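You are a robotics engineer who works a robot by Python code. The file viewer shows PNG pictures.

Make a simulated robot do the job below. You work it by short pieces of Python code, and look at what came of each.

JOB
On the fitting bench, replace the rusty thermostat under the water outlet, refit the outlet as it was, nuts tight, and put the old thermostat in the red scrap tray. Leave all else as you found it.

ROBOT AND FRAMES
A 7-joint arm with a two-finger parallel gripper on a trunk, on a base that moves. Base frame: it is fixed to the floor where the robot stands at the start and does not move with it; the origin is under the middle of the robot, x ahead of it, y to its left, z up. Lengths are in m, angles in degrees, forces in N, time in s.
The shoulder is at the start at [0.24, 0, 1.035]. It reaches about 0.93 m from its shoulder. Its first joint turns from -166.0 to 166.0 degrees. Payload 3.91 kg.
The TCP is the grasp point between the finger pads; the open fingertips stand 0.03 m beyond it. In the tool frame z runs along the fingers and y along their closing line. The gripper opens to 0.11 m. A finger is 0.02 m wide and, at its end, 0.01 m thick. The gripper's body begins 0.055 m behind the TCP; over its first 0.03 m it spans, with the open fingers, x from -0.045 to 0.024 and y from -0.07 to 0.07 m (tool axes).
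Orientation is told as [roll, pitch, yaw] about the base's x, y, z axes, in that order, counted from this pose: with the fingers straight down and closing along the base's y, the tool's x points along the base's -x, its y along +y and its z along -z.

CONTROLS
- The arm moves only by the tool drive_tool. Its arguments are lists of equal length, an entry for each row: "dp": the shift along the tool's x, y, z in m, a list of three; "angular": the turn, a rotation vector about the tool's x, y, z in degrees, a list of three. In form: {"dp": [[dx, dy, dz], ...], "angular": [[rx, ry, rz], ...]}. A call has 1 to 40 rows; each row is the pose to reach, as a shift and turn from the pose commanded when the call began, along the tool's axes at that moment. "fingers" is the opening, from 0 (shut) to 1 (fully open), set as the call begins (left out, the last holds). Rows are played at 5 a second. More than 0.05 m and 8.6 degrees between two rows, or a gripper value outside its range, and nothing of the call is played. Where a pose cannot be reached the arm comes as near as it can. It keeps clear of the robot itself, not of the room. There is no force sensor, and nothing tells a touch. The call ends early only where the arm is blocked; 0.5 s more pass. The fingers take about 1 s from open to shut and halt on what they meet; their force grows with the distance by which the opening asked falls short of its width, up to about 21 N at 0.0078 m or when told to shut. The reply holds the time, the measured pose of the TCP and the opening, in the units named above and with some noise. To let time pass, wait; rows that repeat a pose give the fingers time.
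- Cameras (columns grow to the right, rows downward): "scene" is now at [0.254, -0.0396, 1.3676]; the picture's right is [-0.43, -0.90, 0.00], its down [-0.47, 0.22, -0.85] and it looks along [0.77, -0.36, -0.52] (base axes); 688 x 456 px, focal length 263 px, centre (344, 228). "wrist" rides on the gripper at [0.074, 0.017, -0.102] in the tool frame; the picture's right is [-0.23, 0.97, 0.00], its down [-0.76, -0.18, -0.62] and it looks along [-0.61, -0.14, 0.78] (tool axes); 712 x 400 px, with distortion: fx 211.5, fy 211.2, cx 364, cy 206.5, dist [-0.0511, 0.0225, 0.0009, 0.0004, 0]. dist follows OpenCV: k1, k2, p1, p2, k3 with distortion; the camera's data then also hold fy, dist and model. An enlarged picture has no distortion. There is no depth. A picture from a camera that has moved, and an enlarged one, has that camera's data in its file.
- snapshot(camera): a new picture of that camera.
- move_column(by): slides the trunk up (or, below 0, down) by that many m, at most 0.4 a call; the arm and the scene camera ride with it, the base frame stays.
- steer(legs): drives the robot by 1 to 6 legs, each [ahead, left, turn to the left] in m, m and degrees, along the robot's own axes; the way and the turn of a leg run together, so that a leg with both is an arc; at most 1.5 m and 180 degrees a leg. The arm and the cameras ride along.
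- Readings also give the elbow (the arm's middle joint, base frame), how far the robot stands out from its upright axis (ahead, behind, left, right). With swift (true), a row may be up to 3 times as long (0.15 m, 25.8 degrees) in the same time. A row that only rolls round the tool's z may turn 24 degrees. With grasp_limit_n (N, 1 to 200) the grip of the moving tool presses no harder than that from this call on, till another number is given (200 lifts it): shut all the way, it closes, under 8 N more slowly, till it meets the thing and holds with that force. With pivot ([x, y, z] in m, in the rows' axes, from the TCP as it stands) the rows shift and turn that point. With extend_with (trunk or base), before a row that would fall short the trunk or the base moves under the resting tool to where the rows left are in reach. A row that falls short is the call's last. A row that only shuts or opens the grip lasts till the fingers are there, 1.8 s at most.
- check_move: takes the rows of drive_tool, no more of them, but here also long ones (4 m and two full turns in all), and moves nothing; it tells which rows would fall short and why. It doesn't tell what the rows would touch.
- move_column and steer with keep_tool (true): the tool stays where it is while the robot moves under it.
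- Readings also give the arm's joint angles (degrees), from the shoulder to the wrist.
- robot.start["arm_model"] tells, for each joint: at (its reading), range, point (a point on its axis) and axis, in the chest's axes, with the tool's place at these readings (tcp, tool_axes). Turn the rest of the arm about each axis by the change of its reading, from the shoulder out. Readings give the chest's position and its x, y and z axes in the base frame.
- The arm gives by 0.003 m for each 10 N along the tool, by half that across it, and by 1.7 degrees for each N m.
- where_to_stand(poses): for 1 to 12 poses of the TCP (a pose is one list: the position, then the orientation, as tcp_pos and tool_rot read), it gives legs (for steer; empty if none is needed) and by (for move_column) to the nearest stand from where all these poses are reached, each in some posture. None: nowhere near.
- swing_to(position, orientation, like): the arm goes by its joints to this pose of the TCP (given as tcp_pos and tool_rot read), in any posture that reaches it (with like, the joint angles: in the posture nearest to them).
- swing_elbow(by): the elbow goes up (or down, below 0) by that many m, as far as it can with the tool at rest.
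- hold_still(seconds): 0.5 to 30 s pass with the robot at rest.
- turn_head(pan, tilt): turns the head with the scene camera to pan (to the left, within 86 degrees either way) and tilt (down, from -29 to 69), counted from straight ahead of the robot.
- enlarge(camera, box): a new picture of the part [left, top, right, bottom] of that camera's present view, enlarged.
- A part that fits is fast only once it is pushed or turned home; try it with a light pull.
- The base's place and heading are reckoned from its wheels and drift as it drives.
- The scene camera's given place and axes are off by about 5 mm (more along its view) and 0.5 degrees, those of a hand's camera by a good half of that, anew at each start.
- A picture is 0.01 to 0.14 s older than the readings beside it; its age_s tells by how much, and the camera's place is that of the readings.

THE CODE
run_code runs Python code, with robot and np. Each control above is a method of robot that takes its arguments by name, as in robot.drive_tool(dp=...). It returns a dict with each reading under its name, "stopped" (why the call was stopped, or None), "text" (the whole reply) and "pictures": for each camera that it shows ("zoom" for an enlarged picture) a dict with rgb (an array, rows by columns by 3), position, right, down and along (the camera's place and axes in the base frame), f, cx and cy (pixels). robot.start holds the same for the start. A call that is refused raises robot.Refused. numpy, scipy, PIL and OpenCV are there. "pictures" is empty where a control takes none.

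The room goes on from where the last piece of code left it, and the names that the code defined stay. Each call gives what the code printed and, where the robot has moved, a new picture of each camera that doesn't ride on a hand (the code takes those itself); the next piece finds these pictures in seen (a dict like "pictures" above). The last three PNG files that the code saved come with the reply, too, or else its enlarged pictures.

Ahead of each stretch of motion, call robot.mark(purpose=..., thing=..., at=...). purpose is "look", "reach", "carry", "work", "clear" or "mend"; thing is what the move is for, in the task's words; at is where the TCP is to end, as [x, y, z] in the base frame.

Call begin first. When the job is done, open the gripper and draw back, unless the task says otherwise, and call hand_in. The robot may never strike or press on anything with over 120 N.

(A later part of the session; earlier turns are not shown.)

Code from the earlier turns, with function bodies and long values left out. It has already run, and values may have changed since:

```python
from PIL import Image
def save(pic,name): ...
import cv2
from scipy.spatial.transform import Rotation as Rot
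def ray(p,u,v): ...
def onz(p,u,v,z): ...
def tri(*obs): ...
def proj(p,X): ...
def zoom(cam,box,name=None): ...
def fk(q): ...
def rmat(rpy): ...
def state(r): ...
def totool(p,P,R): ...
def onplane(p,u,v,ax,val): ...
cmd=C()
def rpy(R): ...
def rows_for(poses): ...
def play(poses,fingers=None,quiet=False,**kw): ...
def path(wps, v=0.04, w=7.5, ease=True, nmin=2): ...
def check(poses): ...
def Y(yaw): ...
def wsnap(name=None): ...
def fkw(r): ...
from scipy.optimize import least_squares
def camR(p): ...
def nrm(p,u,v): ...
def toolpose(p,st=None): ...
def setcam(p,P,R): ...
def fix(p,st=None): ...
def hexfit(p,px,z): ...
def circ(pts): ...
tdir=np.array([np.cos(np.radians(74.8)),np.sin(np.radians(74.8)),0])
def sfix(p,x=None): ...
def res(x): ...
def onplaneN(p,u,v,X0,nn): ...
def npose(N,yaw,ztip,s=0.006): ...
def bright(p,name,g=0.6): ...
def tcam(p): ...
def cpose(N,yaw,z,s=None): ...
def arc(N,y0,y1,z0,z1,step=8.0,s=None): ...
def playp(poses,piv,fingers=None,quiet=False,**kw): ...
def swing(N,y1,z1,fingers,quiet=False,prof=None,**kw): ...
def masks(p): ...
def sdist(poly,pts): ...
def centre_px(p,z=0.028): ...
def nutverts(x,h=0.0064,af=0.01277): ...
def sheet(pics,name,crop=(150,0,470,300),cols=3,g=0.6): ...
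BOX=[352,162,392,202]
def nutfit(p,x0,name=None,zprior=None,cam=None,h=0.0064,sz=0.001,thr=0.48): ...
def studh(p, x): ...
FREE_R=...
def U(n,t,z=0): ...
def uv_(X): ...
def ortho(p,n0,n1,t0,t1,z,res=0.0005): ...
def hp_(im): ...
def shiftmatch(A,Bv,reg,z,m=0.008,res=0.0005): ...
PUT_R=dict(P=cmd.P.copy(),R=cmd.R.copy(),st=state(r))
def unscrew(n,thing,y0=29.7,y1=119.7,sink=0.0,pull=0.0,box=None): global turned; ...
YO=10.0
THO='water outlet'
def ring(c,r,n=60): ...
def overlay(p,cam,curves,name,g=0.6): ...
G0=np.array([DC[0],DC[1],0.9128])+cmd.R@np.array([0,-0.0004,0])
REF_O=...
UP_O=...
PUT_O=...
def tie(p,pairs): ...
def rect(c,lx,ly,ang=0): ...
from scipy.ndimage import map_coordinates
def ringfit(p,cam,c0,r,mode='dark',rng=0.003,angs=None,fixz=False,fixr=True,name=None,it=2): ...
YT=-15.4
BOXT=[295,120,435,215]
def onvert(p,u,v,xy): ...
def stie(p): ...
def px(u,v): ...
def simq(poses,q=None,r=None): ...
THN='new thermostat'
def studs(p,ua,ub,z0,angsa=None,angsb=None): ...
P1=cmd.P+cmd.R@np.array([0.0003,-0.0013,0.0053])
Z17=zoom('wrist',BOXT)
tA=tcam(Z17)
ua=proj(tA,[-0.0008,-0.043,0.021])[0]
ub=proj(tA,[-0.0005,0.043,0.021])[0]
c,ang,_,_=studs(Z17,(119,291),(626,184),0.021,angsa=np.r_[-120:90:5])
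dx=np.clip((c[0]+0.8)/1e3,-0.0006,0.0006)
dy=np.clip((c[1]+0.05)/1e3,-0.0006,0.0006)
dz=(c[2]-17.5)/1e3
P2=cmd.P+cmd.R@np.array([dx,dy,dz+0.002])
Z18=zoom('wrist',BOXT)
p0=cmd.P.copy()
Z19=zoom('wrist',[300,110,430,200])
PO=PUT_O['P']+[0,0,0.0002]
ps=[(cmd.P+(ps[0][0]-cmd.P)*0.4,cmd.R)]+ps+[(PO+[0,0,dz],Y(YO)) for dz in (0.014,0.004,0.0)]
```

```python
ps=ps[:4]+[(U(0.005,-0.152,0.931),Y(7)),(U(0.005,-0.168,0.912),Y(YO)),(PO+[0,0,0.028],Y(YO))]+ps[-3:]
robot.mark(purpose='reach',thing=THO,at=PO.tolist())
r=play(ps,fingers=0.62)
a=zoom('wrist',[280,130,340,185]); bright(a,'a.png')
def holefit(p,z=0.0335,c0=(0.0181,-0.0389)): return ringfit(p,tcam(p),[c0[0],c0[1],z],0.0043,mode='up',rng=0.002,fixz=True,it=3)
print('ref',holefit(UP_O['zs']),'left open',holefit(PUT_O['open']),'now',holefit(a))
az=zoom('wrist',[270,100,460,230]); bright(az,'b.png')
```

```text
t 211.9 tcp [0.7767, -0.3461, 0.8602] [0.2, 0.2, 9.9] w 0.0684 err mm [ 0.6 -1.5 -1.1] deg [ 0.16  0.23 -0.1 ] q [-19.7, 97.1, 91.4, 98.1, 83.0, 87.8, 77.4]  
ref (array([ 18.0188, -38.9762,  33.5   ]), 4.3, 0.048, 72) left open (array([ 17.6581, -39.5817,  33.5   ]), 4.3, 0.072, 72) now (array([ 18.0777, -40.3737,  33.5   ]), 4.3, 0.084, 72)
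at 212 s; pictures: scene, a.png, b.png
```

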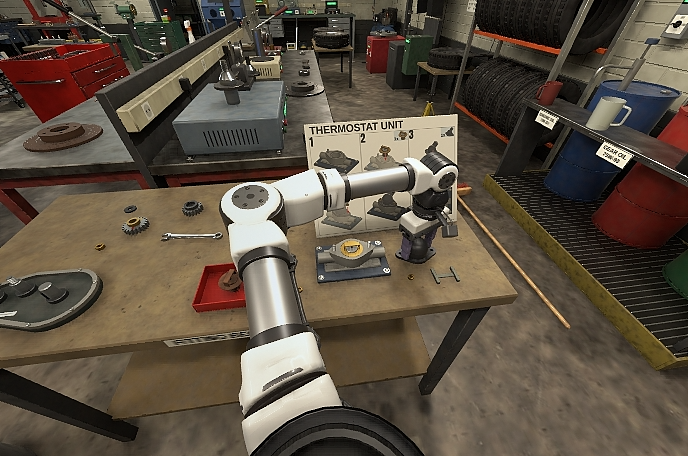

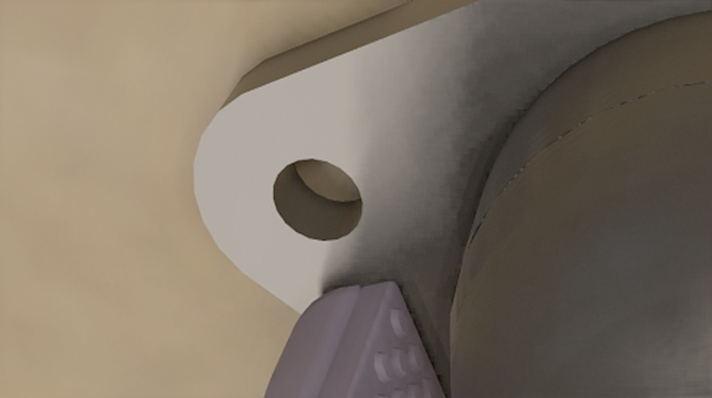

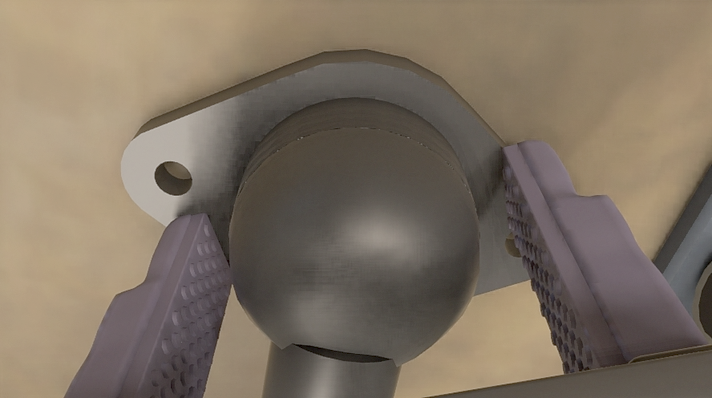

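```python
P1=cmd.P+cmd.R@np.array([0,-0.0012,0])
robot.mark(purpose='reach',thing=THO,at=P1.tolist())
r=play([(P1,Y(YO))]*3,fingers=0)
a=zoom('wrist',[280,130,340,185]); print('now',holefit(a), r['grip_width'])
if 0.053<r['grip_width']<0.056:
    p0=cmd.P.copy()
    ps=[(p0+[0,0,0.008],Y(YO)),(p0+[0,0,0.03],Y(YO)),(U(0.005,-0.162,0.92),Y(YO)),(U(0.004,-0.14,0.943),Y(YO)),(U(0.003,-0.105,0.953),Y(YO)),(U(0.002,-0.068,0.956),Y(YO)),(U(0.001,-0.033,0.956),Y(YO)),(U(0.0005,-0.009,0.954),Y(YO)),
        (G0+[0,0,0.036],Y(YO)),(G0+[0,0,0.026],Y(YO)),(G0+[0,0,0.0205],Y(YO))]
    robot.mark(purpose='carry',thing=THO,at=ps[-1][0].tolist())
    r=play(ps); st20=state(r)
    Z20=zoom('wrist',[270,100,460,230]); bright(Z20,'a.png')
    Z20s=zoom('wrist',[280,130,340,185]); bright(Z20s,'b.png'); print('now',holefit(Z20s))
    S20=zoom('scene',[322,222,382,272],'c.png')
```

```text
t 213.0 tcp [0.7757, -0.3459, 0.8603] [0.2, 0.2, 9.8] w 0.0544 err mm [-0.6 -0.2 -1. ] deg [ 0.16  0.23 -0.2 ] q [-19.6, 97.1, 91.4, 98.0, 83.0, 87.8, 77.4]  
now (array([ 17.5339, -39.6086,  33.5   ]), 4.3, 0.087, 72) 0.0544
t 215.6 tcp [0.8168, -0.1788, 0.9306] [0.2, 0.3, 9.8] w 0.0544 err mm [ 0.1 -0.7 -2.7] deg [ 0.15  0.33 -0.2 ] q [-45.2, 100.4, 81.8, 109.3, 77.3, 94.4, 90.2]  
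now (array([ 17.4527, -39.6797,  33.5   ]), 4.3, 0.083, 72)
at 216 s; pictures: scene, a.png, b.png, c.png
```

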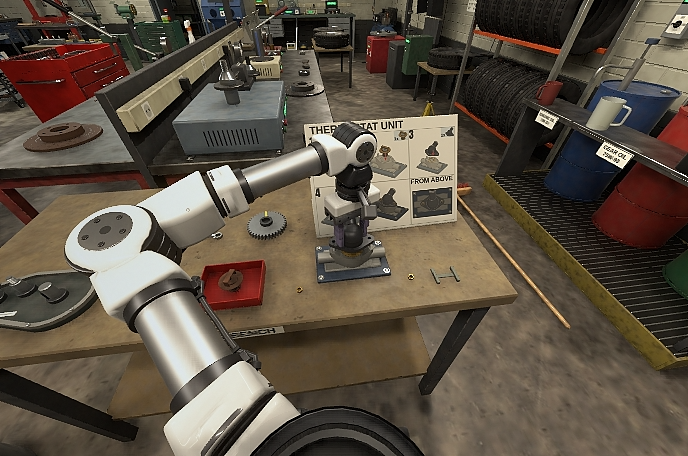

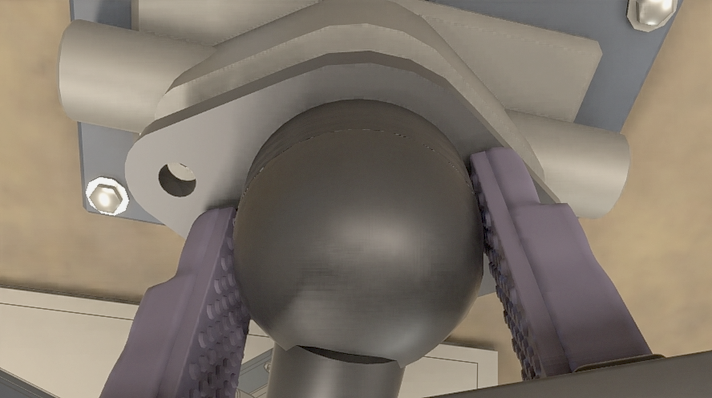

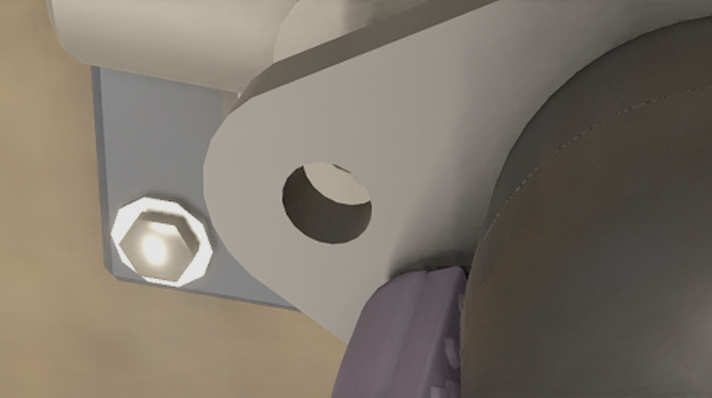

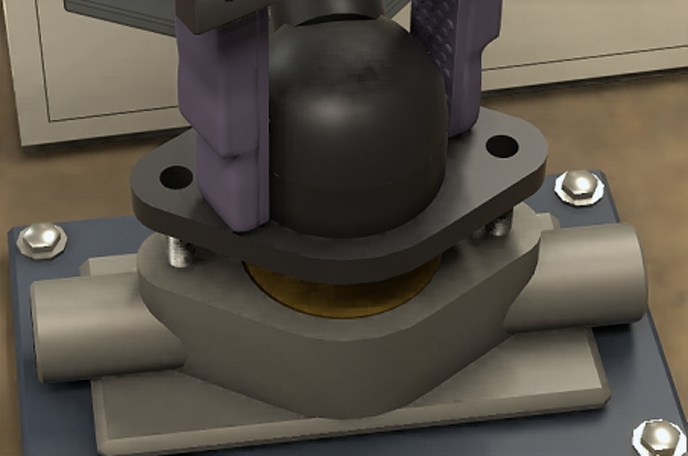

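```python
def edgepts(p,cam,X,Nn,rng=0.0015):
    img=cv2.GaussianBlur((np.asarray(p['rgb'])/255.)**0.6*255,(0,0),0.9); out=[]; ds=np.linspace(-rng,rng,61); st=[]
    for x,n in zip(X,Nn):
        Pp=x+np.outer(ds,n); uv=proj(cam,Pp)-0.5
        v=np.linalg.norm(np.gradient(np.stack([map_coordinates(img[...,j],[uv[:,1],uv[:,0]],order=3,mode='nearest',prefilter=False) for j in range(3)],1),axis=0),axis=1)
        k=np.argmax(v); out.append(uv[k]+0.5); st.append(v[k] if 0<k<60 else 0)
    return np.array(out),np.array(st)
def seg(cam,a,b,z,n=12):
    A_=onz(cam,*a,z);B_=onz(cam,*b,z); d=(B_-A_)/np.linalg.norm(B_-A_)
    return A_+np.outer(np.linspace(0,1,n),B_-A_),np.tile([d[1],-d[0],0],(n,1))
def arcp(c,r,angs):
    a=np.radians(angs); Nn=np.c_[np.cos(a),np.sin(a),0*a]; return np.array(c)+r*Nn,Nn
def model(p,cam,parts,rng=0.001):
    X=np.vstack([a for a,b in parts]);Nn=np.vstack([b for a,b in parts])
    uv,st=edgepts(p,cam,X,Nn,rng); X=np.array([onz(cam,*q,x[2]) for q,x in zip(uv,X)]); return X[st>0],Nn[st>0]
def align(p,cam,X,Nn,x0=(0,0,0,0),name=None,rngs=(0.002,0.001,0.0006)):
    x=np.array(x0,float)
    def T(x):
        Rz=Rot.from_euler('z',x[3],degrees=True).as_matrix(); return X@Rz.T+x[:3]/1e3,Nn@Rz.T
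    for rg in rngs:
        uv,st=edgepts(p,cam,*T(x),rg); ok=st>0; od=[ray(cam,*q) for q in uv]; o=od[0][0]; D=np.array([d for _,d in od])
        def f(x):
            Xt,Nt=T(x); Q=o+D*((Xt[:,2]-o[2])/D[:,2])[:,None]; return (((Q-Xt)*Nt).sum(1)*1e3)[ok]
        s=least_squares(f,x,loss='cauchy',f_scale=0.1); x=s.x
    if name:
        im=((np.asarray(p['rgb'])/255.)**0.6*255).astype(np.uint8).copy()
        for q in proj(cam,T(x)[0]): cv2.circle(im,(int(q[0]),int(q[1])),1,(0,255,0),-1)
        Image.fromarray(im).save(name)
    return x.round(2),round(float(np.median(np.abs(s.fun))),3),int(ok.sum())
pu=UP_O['z']; tu=tcam(pu); zf_=0.0335
hc=holefit(UP_O['zs'])[0]/1e3
OM=model(pu,tu,[seg(tu,(160,120),(300,70),zf_,20),seg(tu,(432,86),(485,137),zf_,12),arcp(hc,0.0043,np.arange(0,360,15)),arcp(hc,0.012,np.arange(-150,-20,8)),arcp([0,0,zf_],0.0272,np.arange(-50,51,4)),seg(tu,(152,212),(178,229),zf_,6),
     seg(tu,(271,360),(268,392),-0.002,6),seg(tu,(402,368),(400,392),-0.002,6)])
print('self',align(pu,tu,*OM,name='a.png'))
print('ref',align(REF_O['z'],tcam(REF_O['z']),*OM))
print('now',align(Z20,tcam(Z20),*OM,name='b.png'))
pr=REF_O['z']; tr=tcam(pr); zb_=0.9128-0.8285
b1=onz(tr,90,226,zb_); b2=onz(tr,679,27,zb_); zh_=zf_+0.008
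HM=model(pr,tr,[arcp(b1,0.0063,np.arange(0,360,15)),arcp(b2,0.0063,np.arange(30,330,15)),seg(tr,(235,68),(315,27),zh_+0.0,0+1),seg(tr,(64,160),(67,228),zb_,8),seg(tr,(110,250),(160,257),zb_,8),seg(tr,(697,60),(662,135),zb_,10)][:2]+[seg(tr,(110,248),(160,255),zb_,8),seg(tr,(697,58),(662,133),zb_,10),seg(tr,(61,160),(66,228),zb_,8)],rng=0.0015)
print('self',align(pr,tr,*HM))
print('up',align(pu,tu,*HM,x0=(0,0,39,0),rngs=(0.003,0.002,0.001)))
print('now',align(Z20,tcam(Z20),*HM,x0=(0,0,19.5,0),name='c.png',rngs=(0.003,0.002,0.001)))
```

```text
self (array([-0.  ,  0.  , -0.01,  0.  ]), 0.006, 110)
ref (array([ 0.02,  0.01, -0.07,  0.04]), 0.025, 97)
now (array([ 0.25,  0.12, -1.8 , -0.06]), 0.036, 104)
self (array([ 0.01,  0.  , -0.  ,  0.  ]), 0.015, 58)
up (array([ 0.09,  1.6 , 39.88, -0.25]), 0.158, 48)
now (array([ 0.95,  0.16, 19.6 , -0.15]), 0.034, 55)
at 216 s; pictures: a.png, b.png, c.png
```

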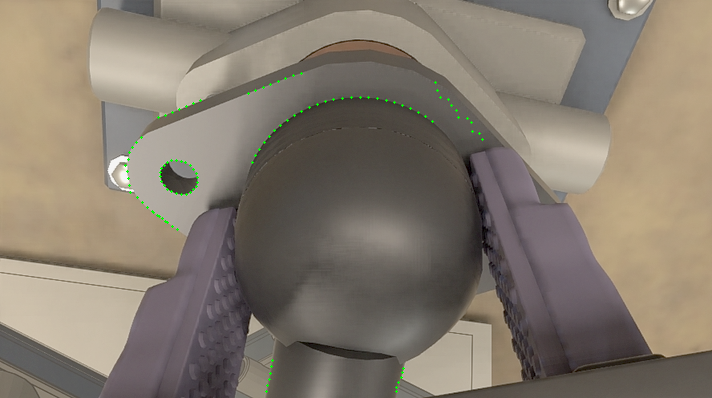

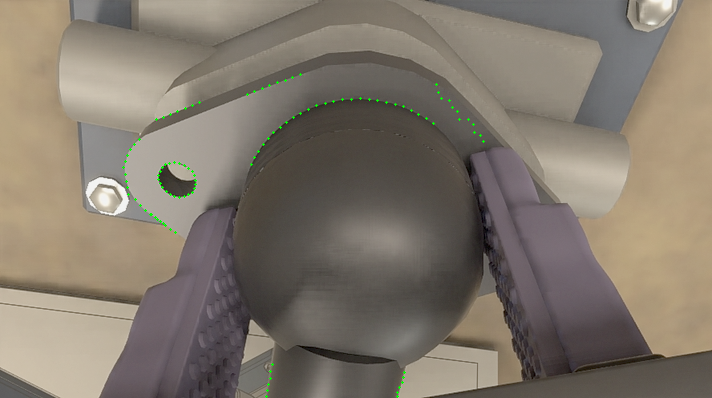

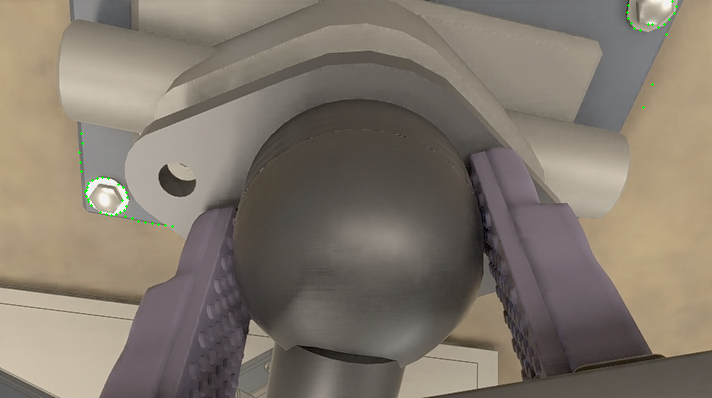

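```python
ts=tcam(Z20s); e=onz(ts,341,168,0.0252+0.0196); dd=ts['position']-e; dd[2]=0; dd/=np.linalg.norm(dd); print('stud',e-0.0029*dd,'hole',holefit(Z20s,z=0.0317))
tsr=tcam(REF_O['zs']); print('ref stud',ringfit(REF_O['zs'],tsr,onz(tsr,307,237,0.0252),0.0029,mode='edge',rng=0.0007,fixz=True))
Pa_=cmd.P+cmd.R@np.array([0.0007,-0.0001,0])
robot.mark(purpose='carry',thing=THO,at=(Pa_-[0,0,0.009]).tolist())
r=play([(Pa_-[0,0,dz],Y(YO)) for dz in (0.002,0.0045,0.007,0.0095)])
Z21=zoom('wrist',[270,100,460,230]); bright(Z21,'a.png')
Z21s=zoom('wrist',[280,130,340,185]); bright(Z21s,'b.png')
print('outlet',align(Z21,tcam(Z21),*OM,x0=(0.25,0.12,-1.8,0)),'housing',align(Z21,tcam(Z21),*HM,x0=(0.3,0.2,10.5,0),rngs=(0.002,0.002,0.001)))
S21=zoom('scene',[322,222,382,272],'c.png')
```

```text
stud [ 0.0145 -0.0431  0.0448] hole (array([ 18.232 , -38.9088,  31.7   ]), 4.3, 0.041, 72)
ref stud (array([ 18.0691, -39.5394,  25.2   ]), 2.9, 0.048, 72)
t 216.7 tcp [0.8156, -0.1795, 0.9236] [0.3, 0.1, 9.9] w 0.0544 err mm [-0.4 -1.2 -0.2] deg [ 0.28  0.15 -0.1 ] q [-45.3, 99.9, 82.6, 110.1, 78.2, 93.7, 89.7]  
outlet (array([ 0.19,  0.04, -1.62, -0.03]), 0.024, 104) housing (array([-0.23,  0.06, 11.12, -0.07]), 0.029, 55)
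at 217 s; pictures: scene, a.png, b.png, c.png
```

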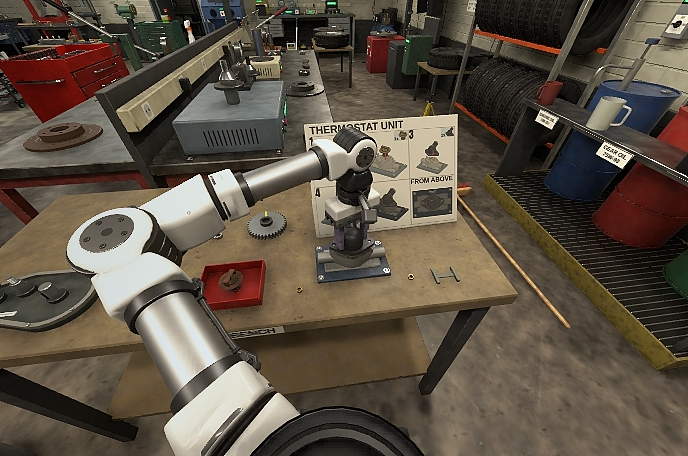

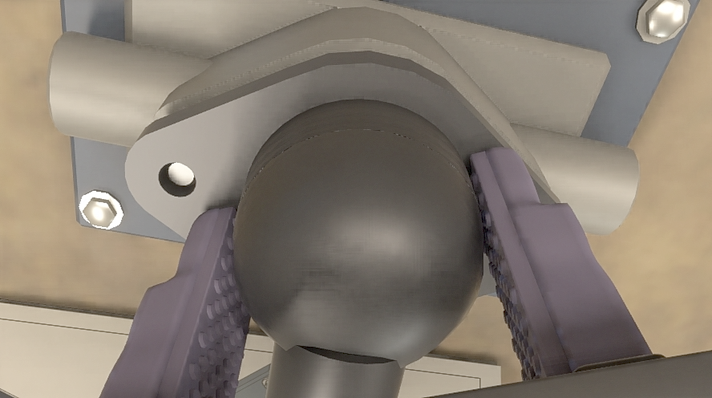

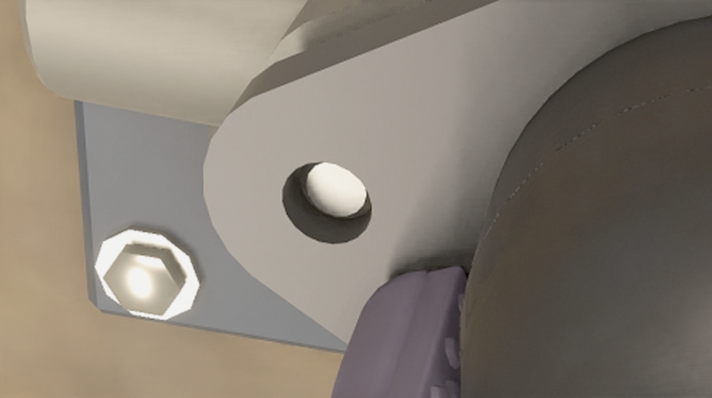

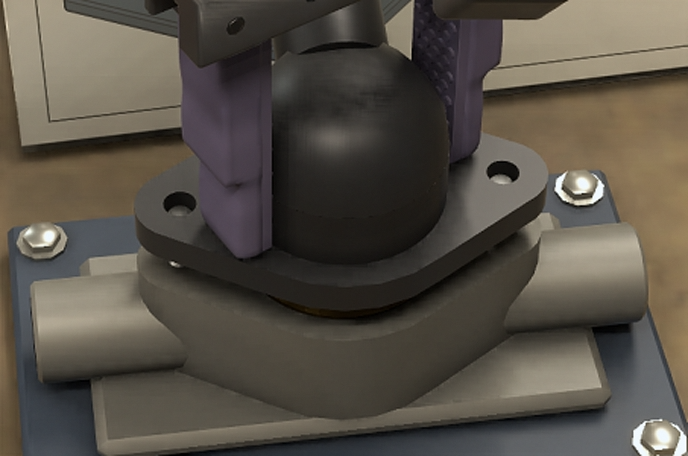

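```python
Pa_=cmd.P+cmd.R@np.array([-0.0003,-0.0002,0])
robot.mark(purpose='carry',thing=THO,at=(Pa_-[0,0,0.0142]).tolist())
r=play([(Pa_-[0,0,dz],Y(YO)) for dz in (0.003,0.007,0.0105,0.013,0.0142)])
Z22=zoom('wrist',[270,100,460,230]); bright(Z22,'a.png')
Z22s=zoom('wrist',[280,130,340,185]); bright(Z22s,'b.png')
print('outlet',align(Z22,tcam(Z22),*OM,x0=(0.25,0.12,-1.8,0)),'housing',align(Z22,tcam(Z22),*HM,x0=(0.1,0.2,-1.5,0),rngs=(0.002,0.002,0.001)))
S22=zoom('scene',[322,222,382,272],'c.png')
```

```text
t 217.8 tcp [0.8167, -0.1787, 0.9104] [0.2, 0.3, 9.8] w 0.0544 err mm [ 0.3 -0.2  0.8] deg [ 0.15  0.33 -0.2 ] q [-45.3, 99.0, 83.8, 110.4, 79.2, 92.8, 89.7]  
outlet (array([ 0.17,  0.01, -1.6 , -0.01]), 0.037, 99) housing (array([-0.38,  0.63, -1.56, -0.12]), 0.025, 57)
at 218 s; pictures: scene, a.png, b.png, c.png
```

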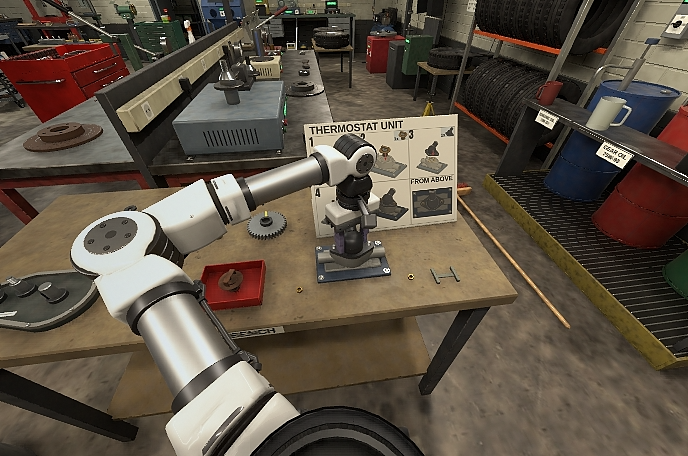

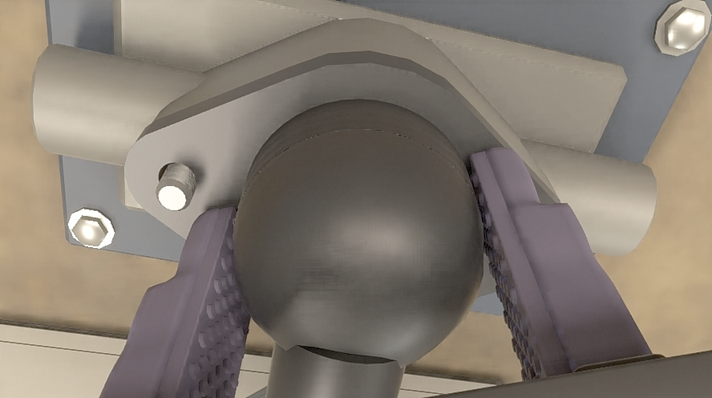

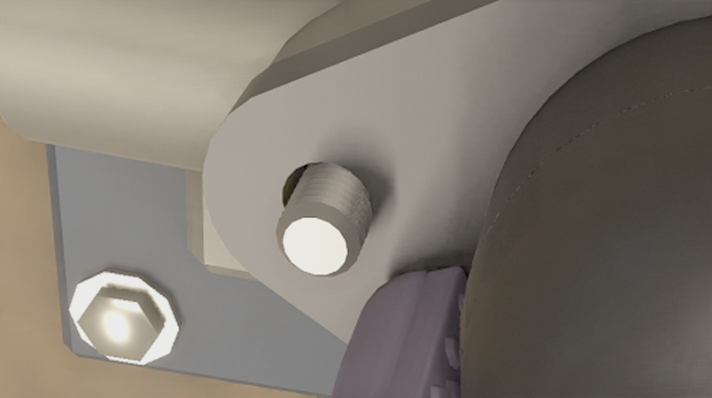

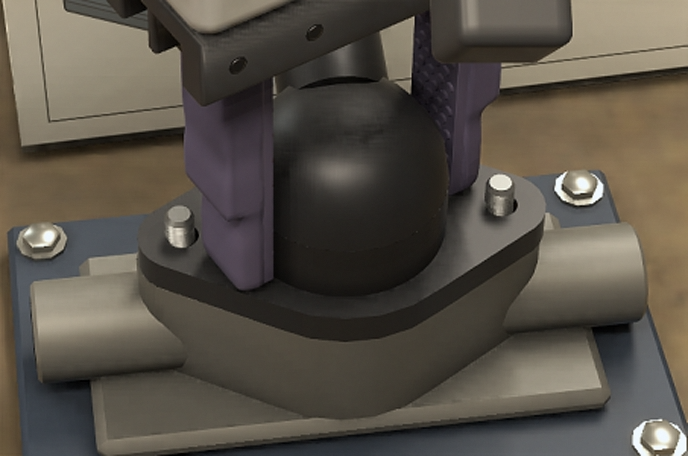

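```python
THR='right nut of the water outlet'
NB=PUT_R['P']+PUT_R['R']@np.array([-0.0056,-0.0001,0.0247]); print(NB,uv_(NB))
S=0.0054
p0=cmd.P.copy()
tgt=cpose(NB,59.7,0.878)
ps=path([(p0+[0,0,0.045],Y(YO+1)),(U(-0.03,-0.055,0.966),Y(28)),(U(-0.066,-0.128,0.92),Y(53)),tgt],v=0.04)
ps=[(p0,cmd.R)]+ps
print(len(ps),check(ps))
for P_,R_ in ps: print(uv_(P_),rpy(R_)[2].round(0))
robot.mark(purpose='clear',thing=THO,at=ps[3][0].tolist())
r=play([(p0,cmd.R)],fingers=0.6)
robot.mark(purpose='reach',thing=THR,at=tgt[0].tolist())
r=play(ps[1:])
b=zoom('wrist',[345,145,390,190]); print(nutfit(b,[-0.006,0,0.052],name='a.png',thr=0.58))
S23=zoom('scene',[322,222,382,272],'c.png')
```

```text
[ 0.7129 -0.2909  0.8261] [-0.0701 -0.1348  0.8261]
11 every row is in reach
[0.0003 0.0009 0.9096] 10.0
[0.0003 0.0009 0.933 ] 10.0
[-0.0004 -0.0004  0.9568] 13.0
[-0.0117 -0.021   0.9632] 20.0
[-0.0272 -0.0497  0.9659] 26.0
[-0.0386 -0.0719  0.9633] 33.0
[-0.0497 -0.0942  0.953 ] 40.0
[-0.0595 -0.1142  0.937 ] 47.0
[-0.0666 -0.1293  0.9176] 54.0
[-0.0702 -0.1372  0.8922] 58.0
[-0.0715 -0.14    0.878 ] 60.0
t 218.8 tcp [0.8174, -0.1788, 0.9086] [0.2, 0.3, 9.9] w 0.0666 err mm [ 1.  -0.3 -1. ] deg [ 0.15  0.33 -0.1 ] q [-45.3, 98.9, 83.9, 110.4, 79.3, 92.7, 89.7]  
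t 221.2 tcp [0.7094, -0.2974, 0.8763] [0.3, 0.0, 59.6] w 0.0666 err mm [-0.8 -1.8 -1.7] deg [ 0.15  0.26 -0.1 ] q [-27.2, 104.3, 92.1, 115.2, 77.6, 82.3, 18.9]  
(array([-6.7322, -0.7962, 50.1627, -0.6234]), 0.5511479064786045, 464)
at 221 s; pictures: scene, a.png, c.png
```

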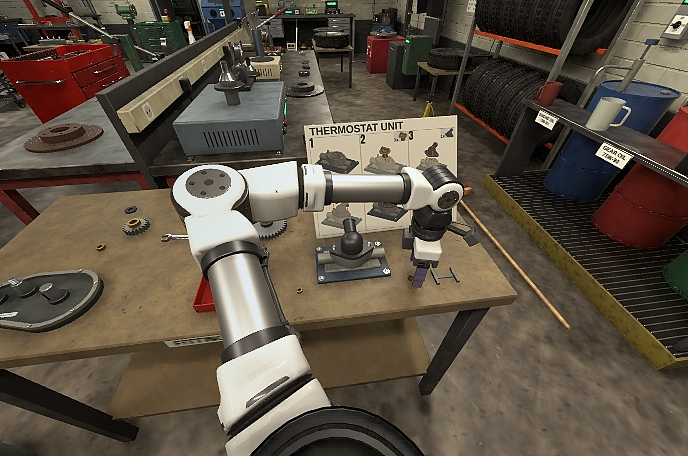

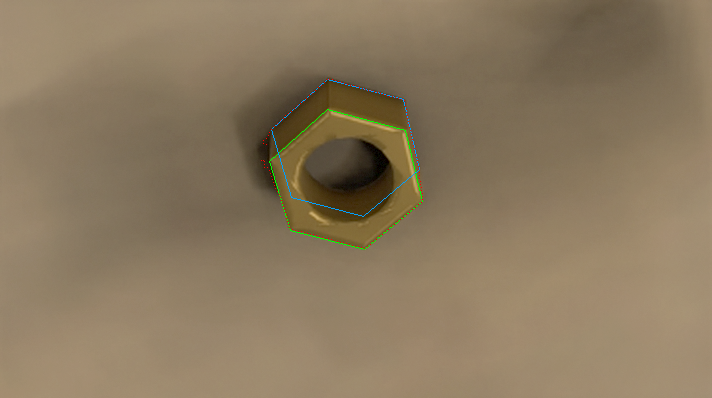

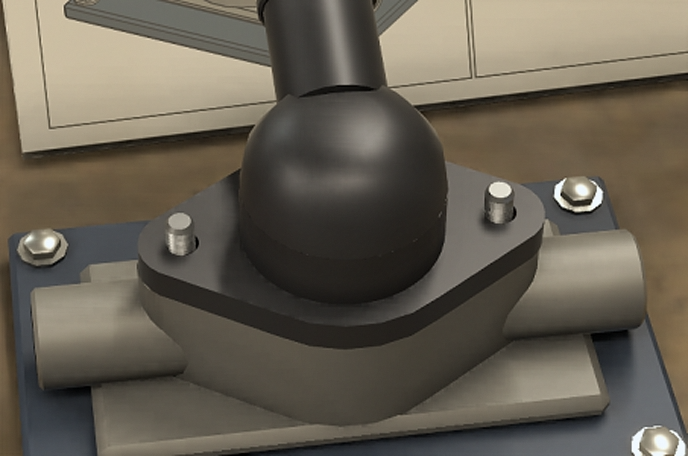

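```python
P1=cmd.P+cmd.R@np.array([-0.0008,-0.0005,0]); P1[2]=0.8515
robot.mark(purpose='reach',thing=THR,at=P1.tolist())
r=play([(P1+[0,0,dz],Y(60.0)) for dz in (0.019,0.01,0.004,0.001,0)],fingers=0.19)
b=zoom('wrist',BOX); print(nutfit(b,[-0.006,0,0.025],name='a.png',thr=0.58))
```

```text
t 222.5 tcp [0.7103, -0.2956, 0.8502] [0.3, -0.1, 60.0] w 0.0211 err mm [-0.7 -0.5 -1.3] deg [0.24 0.21 0.  ] q [-27.1, 102.6, 94.9, 115.7, 80.3, 80.4, 18.1]  
(array([ 11.4622,   2.79  ,  -0.2861, -14.2295]), 5.724301033445684, 394)
at 223 s; pictures: scene, a.png
```

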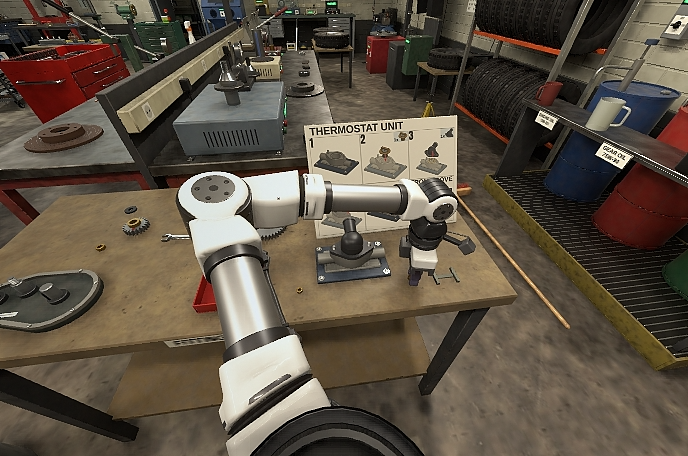

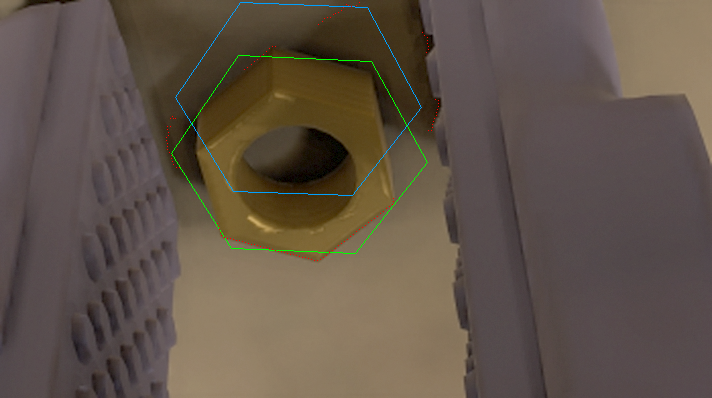

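```python
print(nutfit(b,[-0.006,0,0.025],thr=0.68), hexfit(tcam(b),[(273,90),(382,115),(395,203),(318,261),(224,236),(197,152)],0.0247))
P1=cmd.P+cmd.R@np.array([0,-0.0007,0])
robot.mark(purpose='reach',thing=THR,at=P1.tolist())
r=play([(P1,cmd.R.copy())]*3,fingers=0)
if 0.0115<r['grip_width']<0.013:
    N=FREE_R['N'].copy(); S=0.0053
    p0=cmd.P.copy(); tgt=cpose(N,119.7,0.9215)
    ps=path([(p0+[0,0,0.035],Y(68)),((p0*0.6+tgt[0]*0.4)*[1,1,0]+[0,0,0.928],Y(92)),(tgt[0]+[0,0,0.012]-0.004*tdir,Y(117))],v=0.035,ease=False)
    ps=[(p0+[0,0,0.008],cmd.R)]+ps+[(tgt[0]+[0,0,dz],tgt[1]) for dz in (0.007,0.002,0)]
    for P_,R_ in ps: print(uv_(P_),rpy(R_)[2].round(0))
    robot.mark(purpose='carry',thing=THR,at=tgt[0].tolist())
    r=play(ps)
    b=zoom('wrist',BOX); xn=nutfit(b,[-0.006,0,0.025],name='a.png')[0]; print(xn)
    b2=zoom('wrist',[345,150,395,200]); bright(b2,'b.png')
    zs=zoom('scene',[355,225,390,253],'c.png')
```

```text
(array([-6.4403, -1.3326, 27.5127,  0.5818]), 0.5999618768040307, 594) (array([-0.0048, -0.0008,  0.0247]), np.float64(0.012875518798676983), np.float64(0.5116574199468882))
t 223.7 tcp [0.7107, -0.2959, 0.8513] [0.0, 0.0, 60.0] w 0.0124 err mm [-0.9 -0.4 -0.2] deg [0. 0. 0.] q [-27.1, 102.7, 94.9, 115.8, 80.5, 80.3, 18.1]  
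[-0.0701 -0.1395  0.8595] 60.0
[-0.0701 -0.1395  0.8839] 67.0
[-0.0669 -0.1354  0.9021] 74.0
[-0.0575 -0.1234  0.9165] 81.0
[-0.0459 -0.1085  0.9258] 88.0
[-0.0349 -0.0951  0.9294] 96.0
[-0.0231 -0.0809  0.9315] 103.0
[-0.0101 -0.0655  0.933 ] 110.0
[ 0.0041 -0.0491  0.9335] 117.0
[ 0.0041 -0.0451  0.9285] 120.0
[ 0.0041 -0.0451  0.9235] 120.0
[ 0.0041 -0.0451  0.9215] 120.0
t 226.6 tcp [0.8074, -0.224, 0.921] [-0.1, 0.1, 119.6] w 0.0124 err mm [-0.6 -0.2 -0.5] deg [-0.04 -0.14 -0.1 ] q [-39.2, 107.7, 89.4, 107.7, 73.1, 85.1, -22.0]  
[-5.2029 -0.1398 25.1161 -0.2502]
at 227 s; pictures: scene, a.png, b.png, c.png
```

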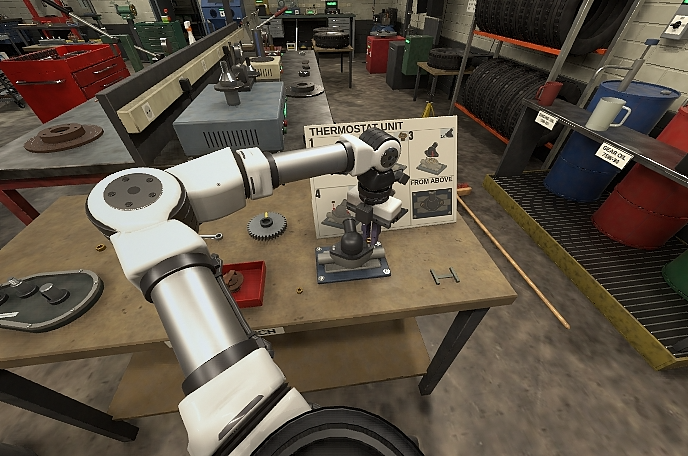

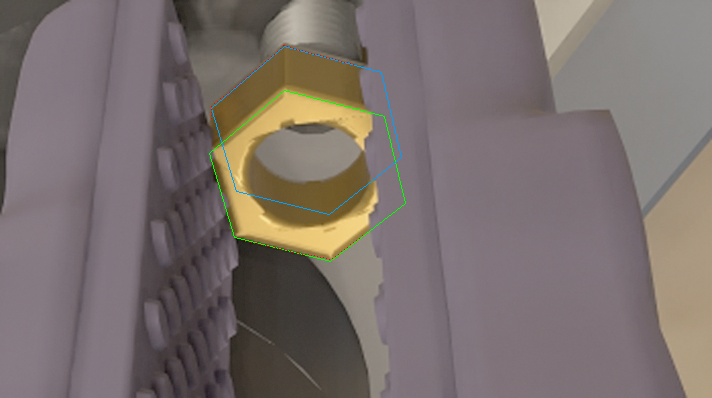

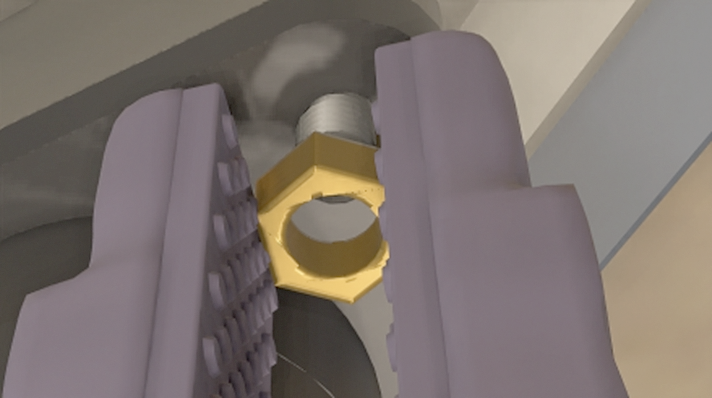

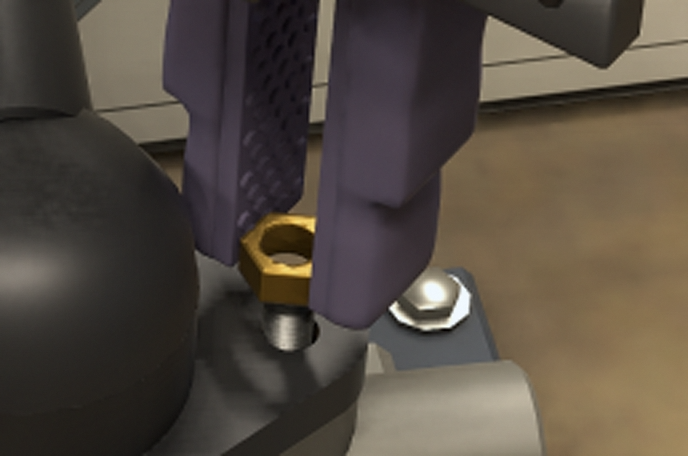

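```python
def scene_tool(p,uv,Xt):
    # scene picture in the tool frame, shifted so that the tool point Xt falls on pixel uv
    q=totool(sfix(p),cmd.P,cmd.R); o,d=ray(q,*uv); Xt=np.array(Xt); q['position']=q['position']+((Xt-o)-((Xt-o)@d)*d); return q
def circ_dist(cam,c,r,uv): return sdist(proj(cam,ring(c,r,72)[:-1]),np.array([uv],float))[0]
def cyl_dist(cam,c,r,z0,z1,uv): return sdist(proj(cam,np.vstack([ring([c[0],c[1],z0],r,72)[:-1],ring([c[0],c[1],z1],r,72)[:-1]])),np.array([uv],float))[0]
qs=scene_tool(zs,(290,240),xn[:3]/1e3); tb_=tcam(b); tb2=tcam(b2)
def f(v):
    x,y,z=v/1e3
    return [cyl_dist(tb_,(x,y),0.004,z+0.0012,z+0.0083,(312,133)),cyl_dist(tb_,(x,y),0.004,z+0.0012,z+0.0083,(262,45)),cyl_dist(tb2,(x,y),0.004,z+0.0012,z+0.0083,(338,93)),cyl_dist(tb2,(x,y),0.004,z+0.0012,z+0.0083,(296,125)),
            cyl_dist(qs,(x,y),0.004,z+0.0012,z+0.0083,(290,350))/2,cyl_dist(qs,(x,y),0.004,z+0.0012,z+0.0083,(264,322))/2]
s=least_squares(f,[-5,0,34]); print(s.x,s.fun.round(1)); x,y,z=s.x/1e3
cur=[ring([x,y,z],0.0028),ring([x,y,z+0.0012],0.004),ring([x,y,z+0.0083],0.004)]
a_,b_=nutverts(np.r_[xn[:3]/1e3,xn[3]]); cur+=[np.vstack([a_,a_[:1]]),np.vstack([b_,b_[:1]])]
overlay(b2,tb2,cur,'a.png'); overlay(zs,qs,cur,'b.png')
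```

```text
[-4.6879  0.5678 36.0341] [ 0.5 -0.4  0.3  0.8  0.4 -0.7]
at 227 s; pictures: a.png, b.png
```

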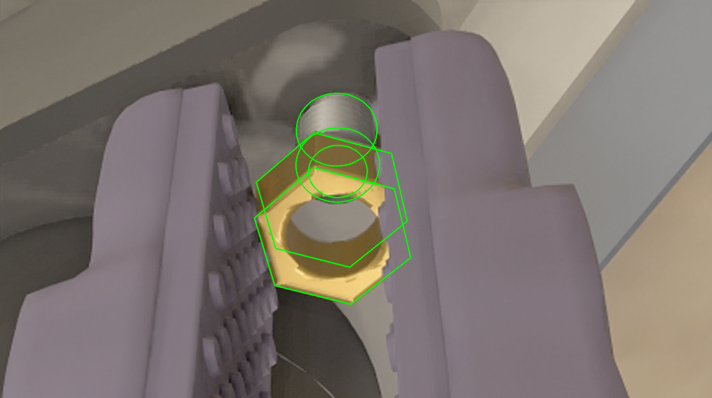

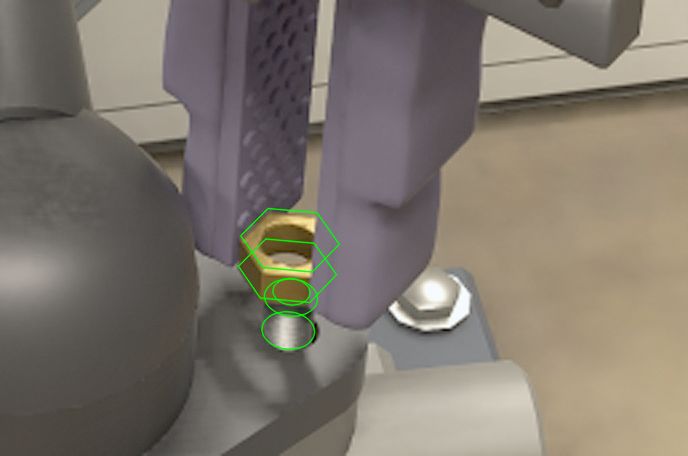

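```python
off=cmd.R@np.array([0.0005,0.0007,0]); P1=cmd.P+off
robot.mark(purpose='carry',thing=THR,at=(P1-[0,0,0.0068]).tolist())
r=play([(P1-[0,0,dz],cmd.R.copy()) for dz in (0.0015,0.0035,0.0053,0.0068)])
b=zoom('wrist',BOX); xn2=nutfit(b,[-0.006,0,0.025],name='a.png')[0]; print(xn2,studh(b,xn2))
zs=zoom('scene',[355,225,390,253],'c.png')
```

```text
t 227.6 tcp [0.8083, -0.2247, 0.9145] [0.0, 0.1, 119.6] w 0.0125 err mm [ 0.6 -0.1 -0.2] deg [-0.09 -0.05 -0.1 ] q [-39.0, 107.3, 90.1, 107.7, 73.6, 84.7, -22.1]  
[-5.4197 -0.178  25.6959 -0.7401] (np.float64(-3.38), 165, 3947)
at 228 s; pictures: scene, a.png, c.png
```

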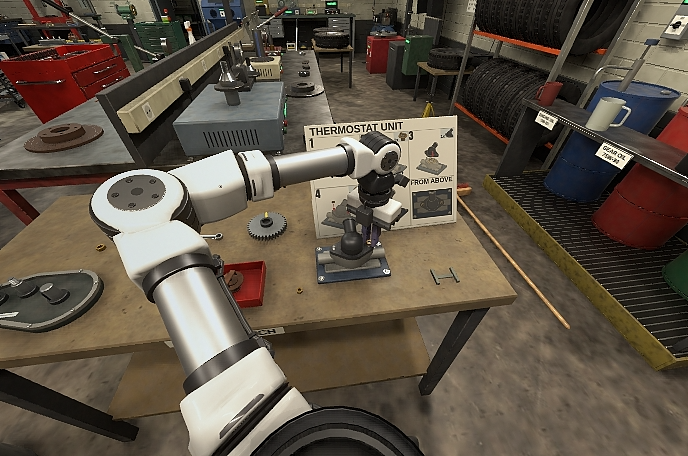

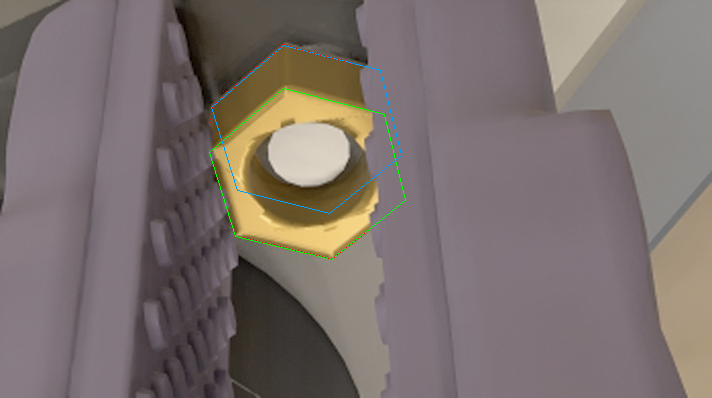

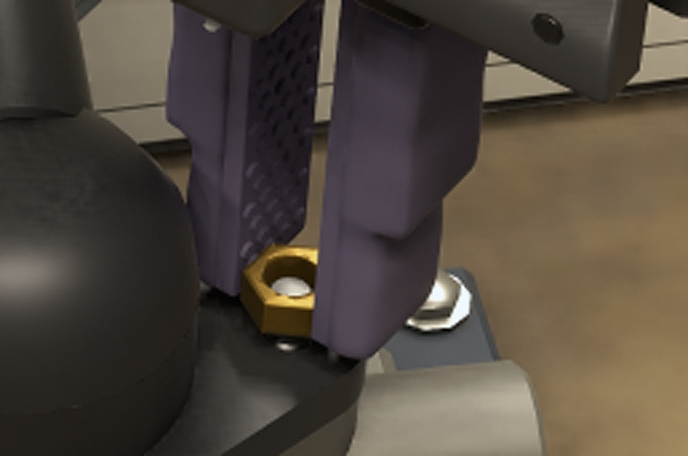

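```python
S=0.0053; N=cmd.P-S*cmd.R[:,0]; print(N,FREE_R['N'])
z0=cmd.P[2]
ps=[cpose(N,119.7,z0-0.001)]+arc(N,119.7,29.7,z0-0.001,z0-0.0015,step=8.2)
robot.mark(purpose='work',thing=THR,at=ps[-1][0].tolist())
r=play(ps)
b=zoom('wrist',BOX); xn2=nutfit(b,[-0.006,0,0.025],name='a.png',zprior=0.025,sz=0.002)[0]; print(xn2,studh(b,xn2)); bright(b,'b.png',0.5)
zs=zoom('scene',[355,225,390,253],'c.png')
```

```text
[ 0.805  -0.22    0.9147] [ 0.8054 -0.2192  0.8865]
t 230.4 tcp [0.7995, -0.2229, 0.9148] [0.0, -0.1, 29.8] w 0.0124 err mm [-0.9 -0.3  1.6] deg [ 0.05 -0.09  0.1 ] q [-39.2, 100.3, 84.6, 109.0, 78.6, 91.7, 64.9]  
[-5.677  -0.1362 25.8186 -0.9385] (np.float64(-5.01), 39, 1170)
at 230 s; pictures: scene, a.png, b.png, c.png
```

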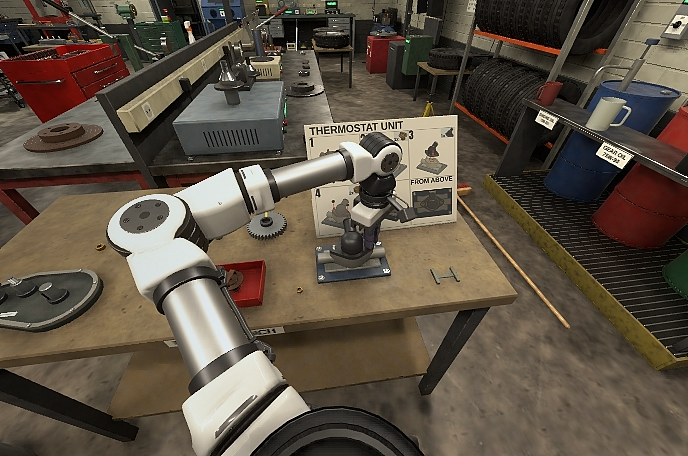

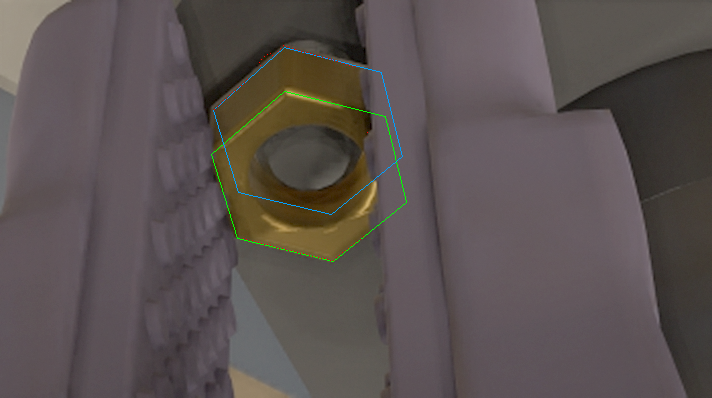

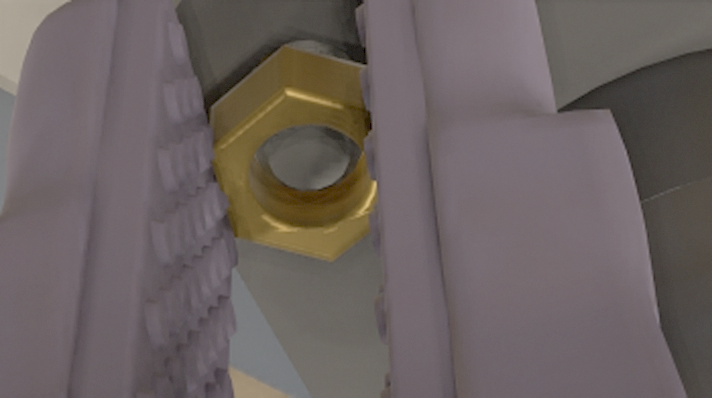

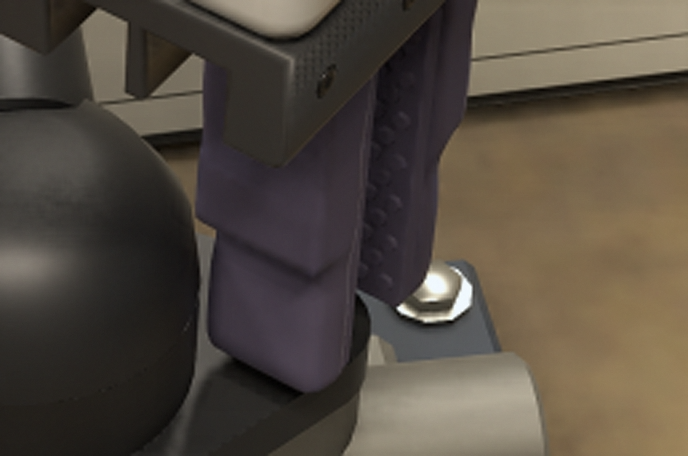

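```python
def studh2(p,x,h0):
    t=tcam(p); best=None; img=cv2.GaussianBlur((np.asarray(p['rgb'])/255.)**0.6*255,(0,0),1.0)
    a=np.radians(np.arange(150,226,3)); hs=np.arange(h0-2.0,h0+2.0,0.05); sc=[]
    for h in hs:
        def val(r):
            uv=proj(t,np.c_[x[0]/1e3+r*np.cos(a),x[1]/1e3+r*np.sin(a),np.full(len(a),(x[2]-h)/1e3)])-0.5
            return map_coordinates(img[...,2],[uv[:,1],uv[:,0]],order=1).mean()
        sc.append(val(0.00268)-val(0.00292))
    k=int(np.argmax(sc)); return round(hs[k],2),round(sc[k],1)
for nm,p,h0 in [('1425',FREE_R['prev'],-3.2),('now',b,-3.2)]:
    x=nutfit(p,[-0.006,0,0.025],zprior=0.025,sz=0.001)[0]; print(nm,x,studh2(p,x,h0))
P1=cmd.P.copy()
robot.mark(purpose='work',thing=THR,at=(P1+[0,0,0.003]).tolist())
r=play([(P1+[0,0,0.0015],cmd.R.copy()),(P1+[0,0,0.003],cmd.R.copy())])
b3=zoom('wrist',BOX); x=nutfit(b3,[-0.006,0,0.025],zprior=0.025,sz=0.001)[0]; print(x,studh2(b3,x,-3.8)); bright(b3,'b.png',0.5)
```

```text
1425 [ -6.7955  -0.1724  25.2652 -29.156 ] (np.float64(-3.05), np.float64(109.0))
now [-5.6481 -0.1299 25.77   -0.9558] (np.float64(-2.8), np.float64(41.9))
t 230.9 tcp [0.7996, -0.2229, 0.9148] [0.2, -0.1, 29.9] w 0.0124 err mm [-0.8 -0.3 -1.4] deg [0.22 0.01 0.2 ] q [-39.1, 100.3, 84.6, 109.0, 78.5, 91.8, 64.9]  
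[-5.6956 -0.1437 25.8416 -1.0093] (np.float64(-2.8), np.float64(43.3))
at 231 s; pictures: scene, b.png
```

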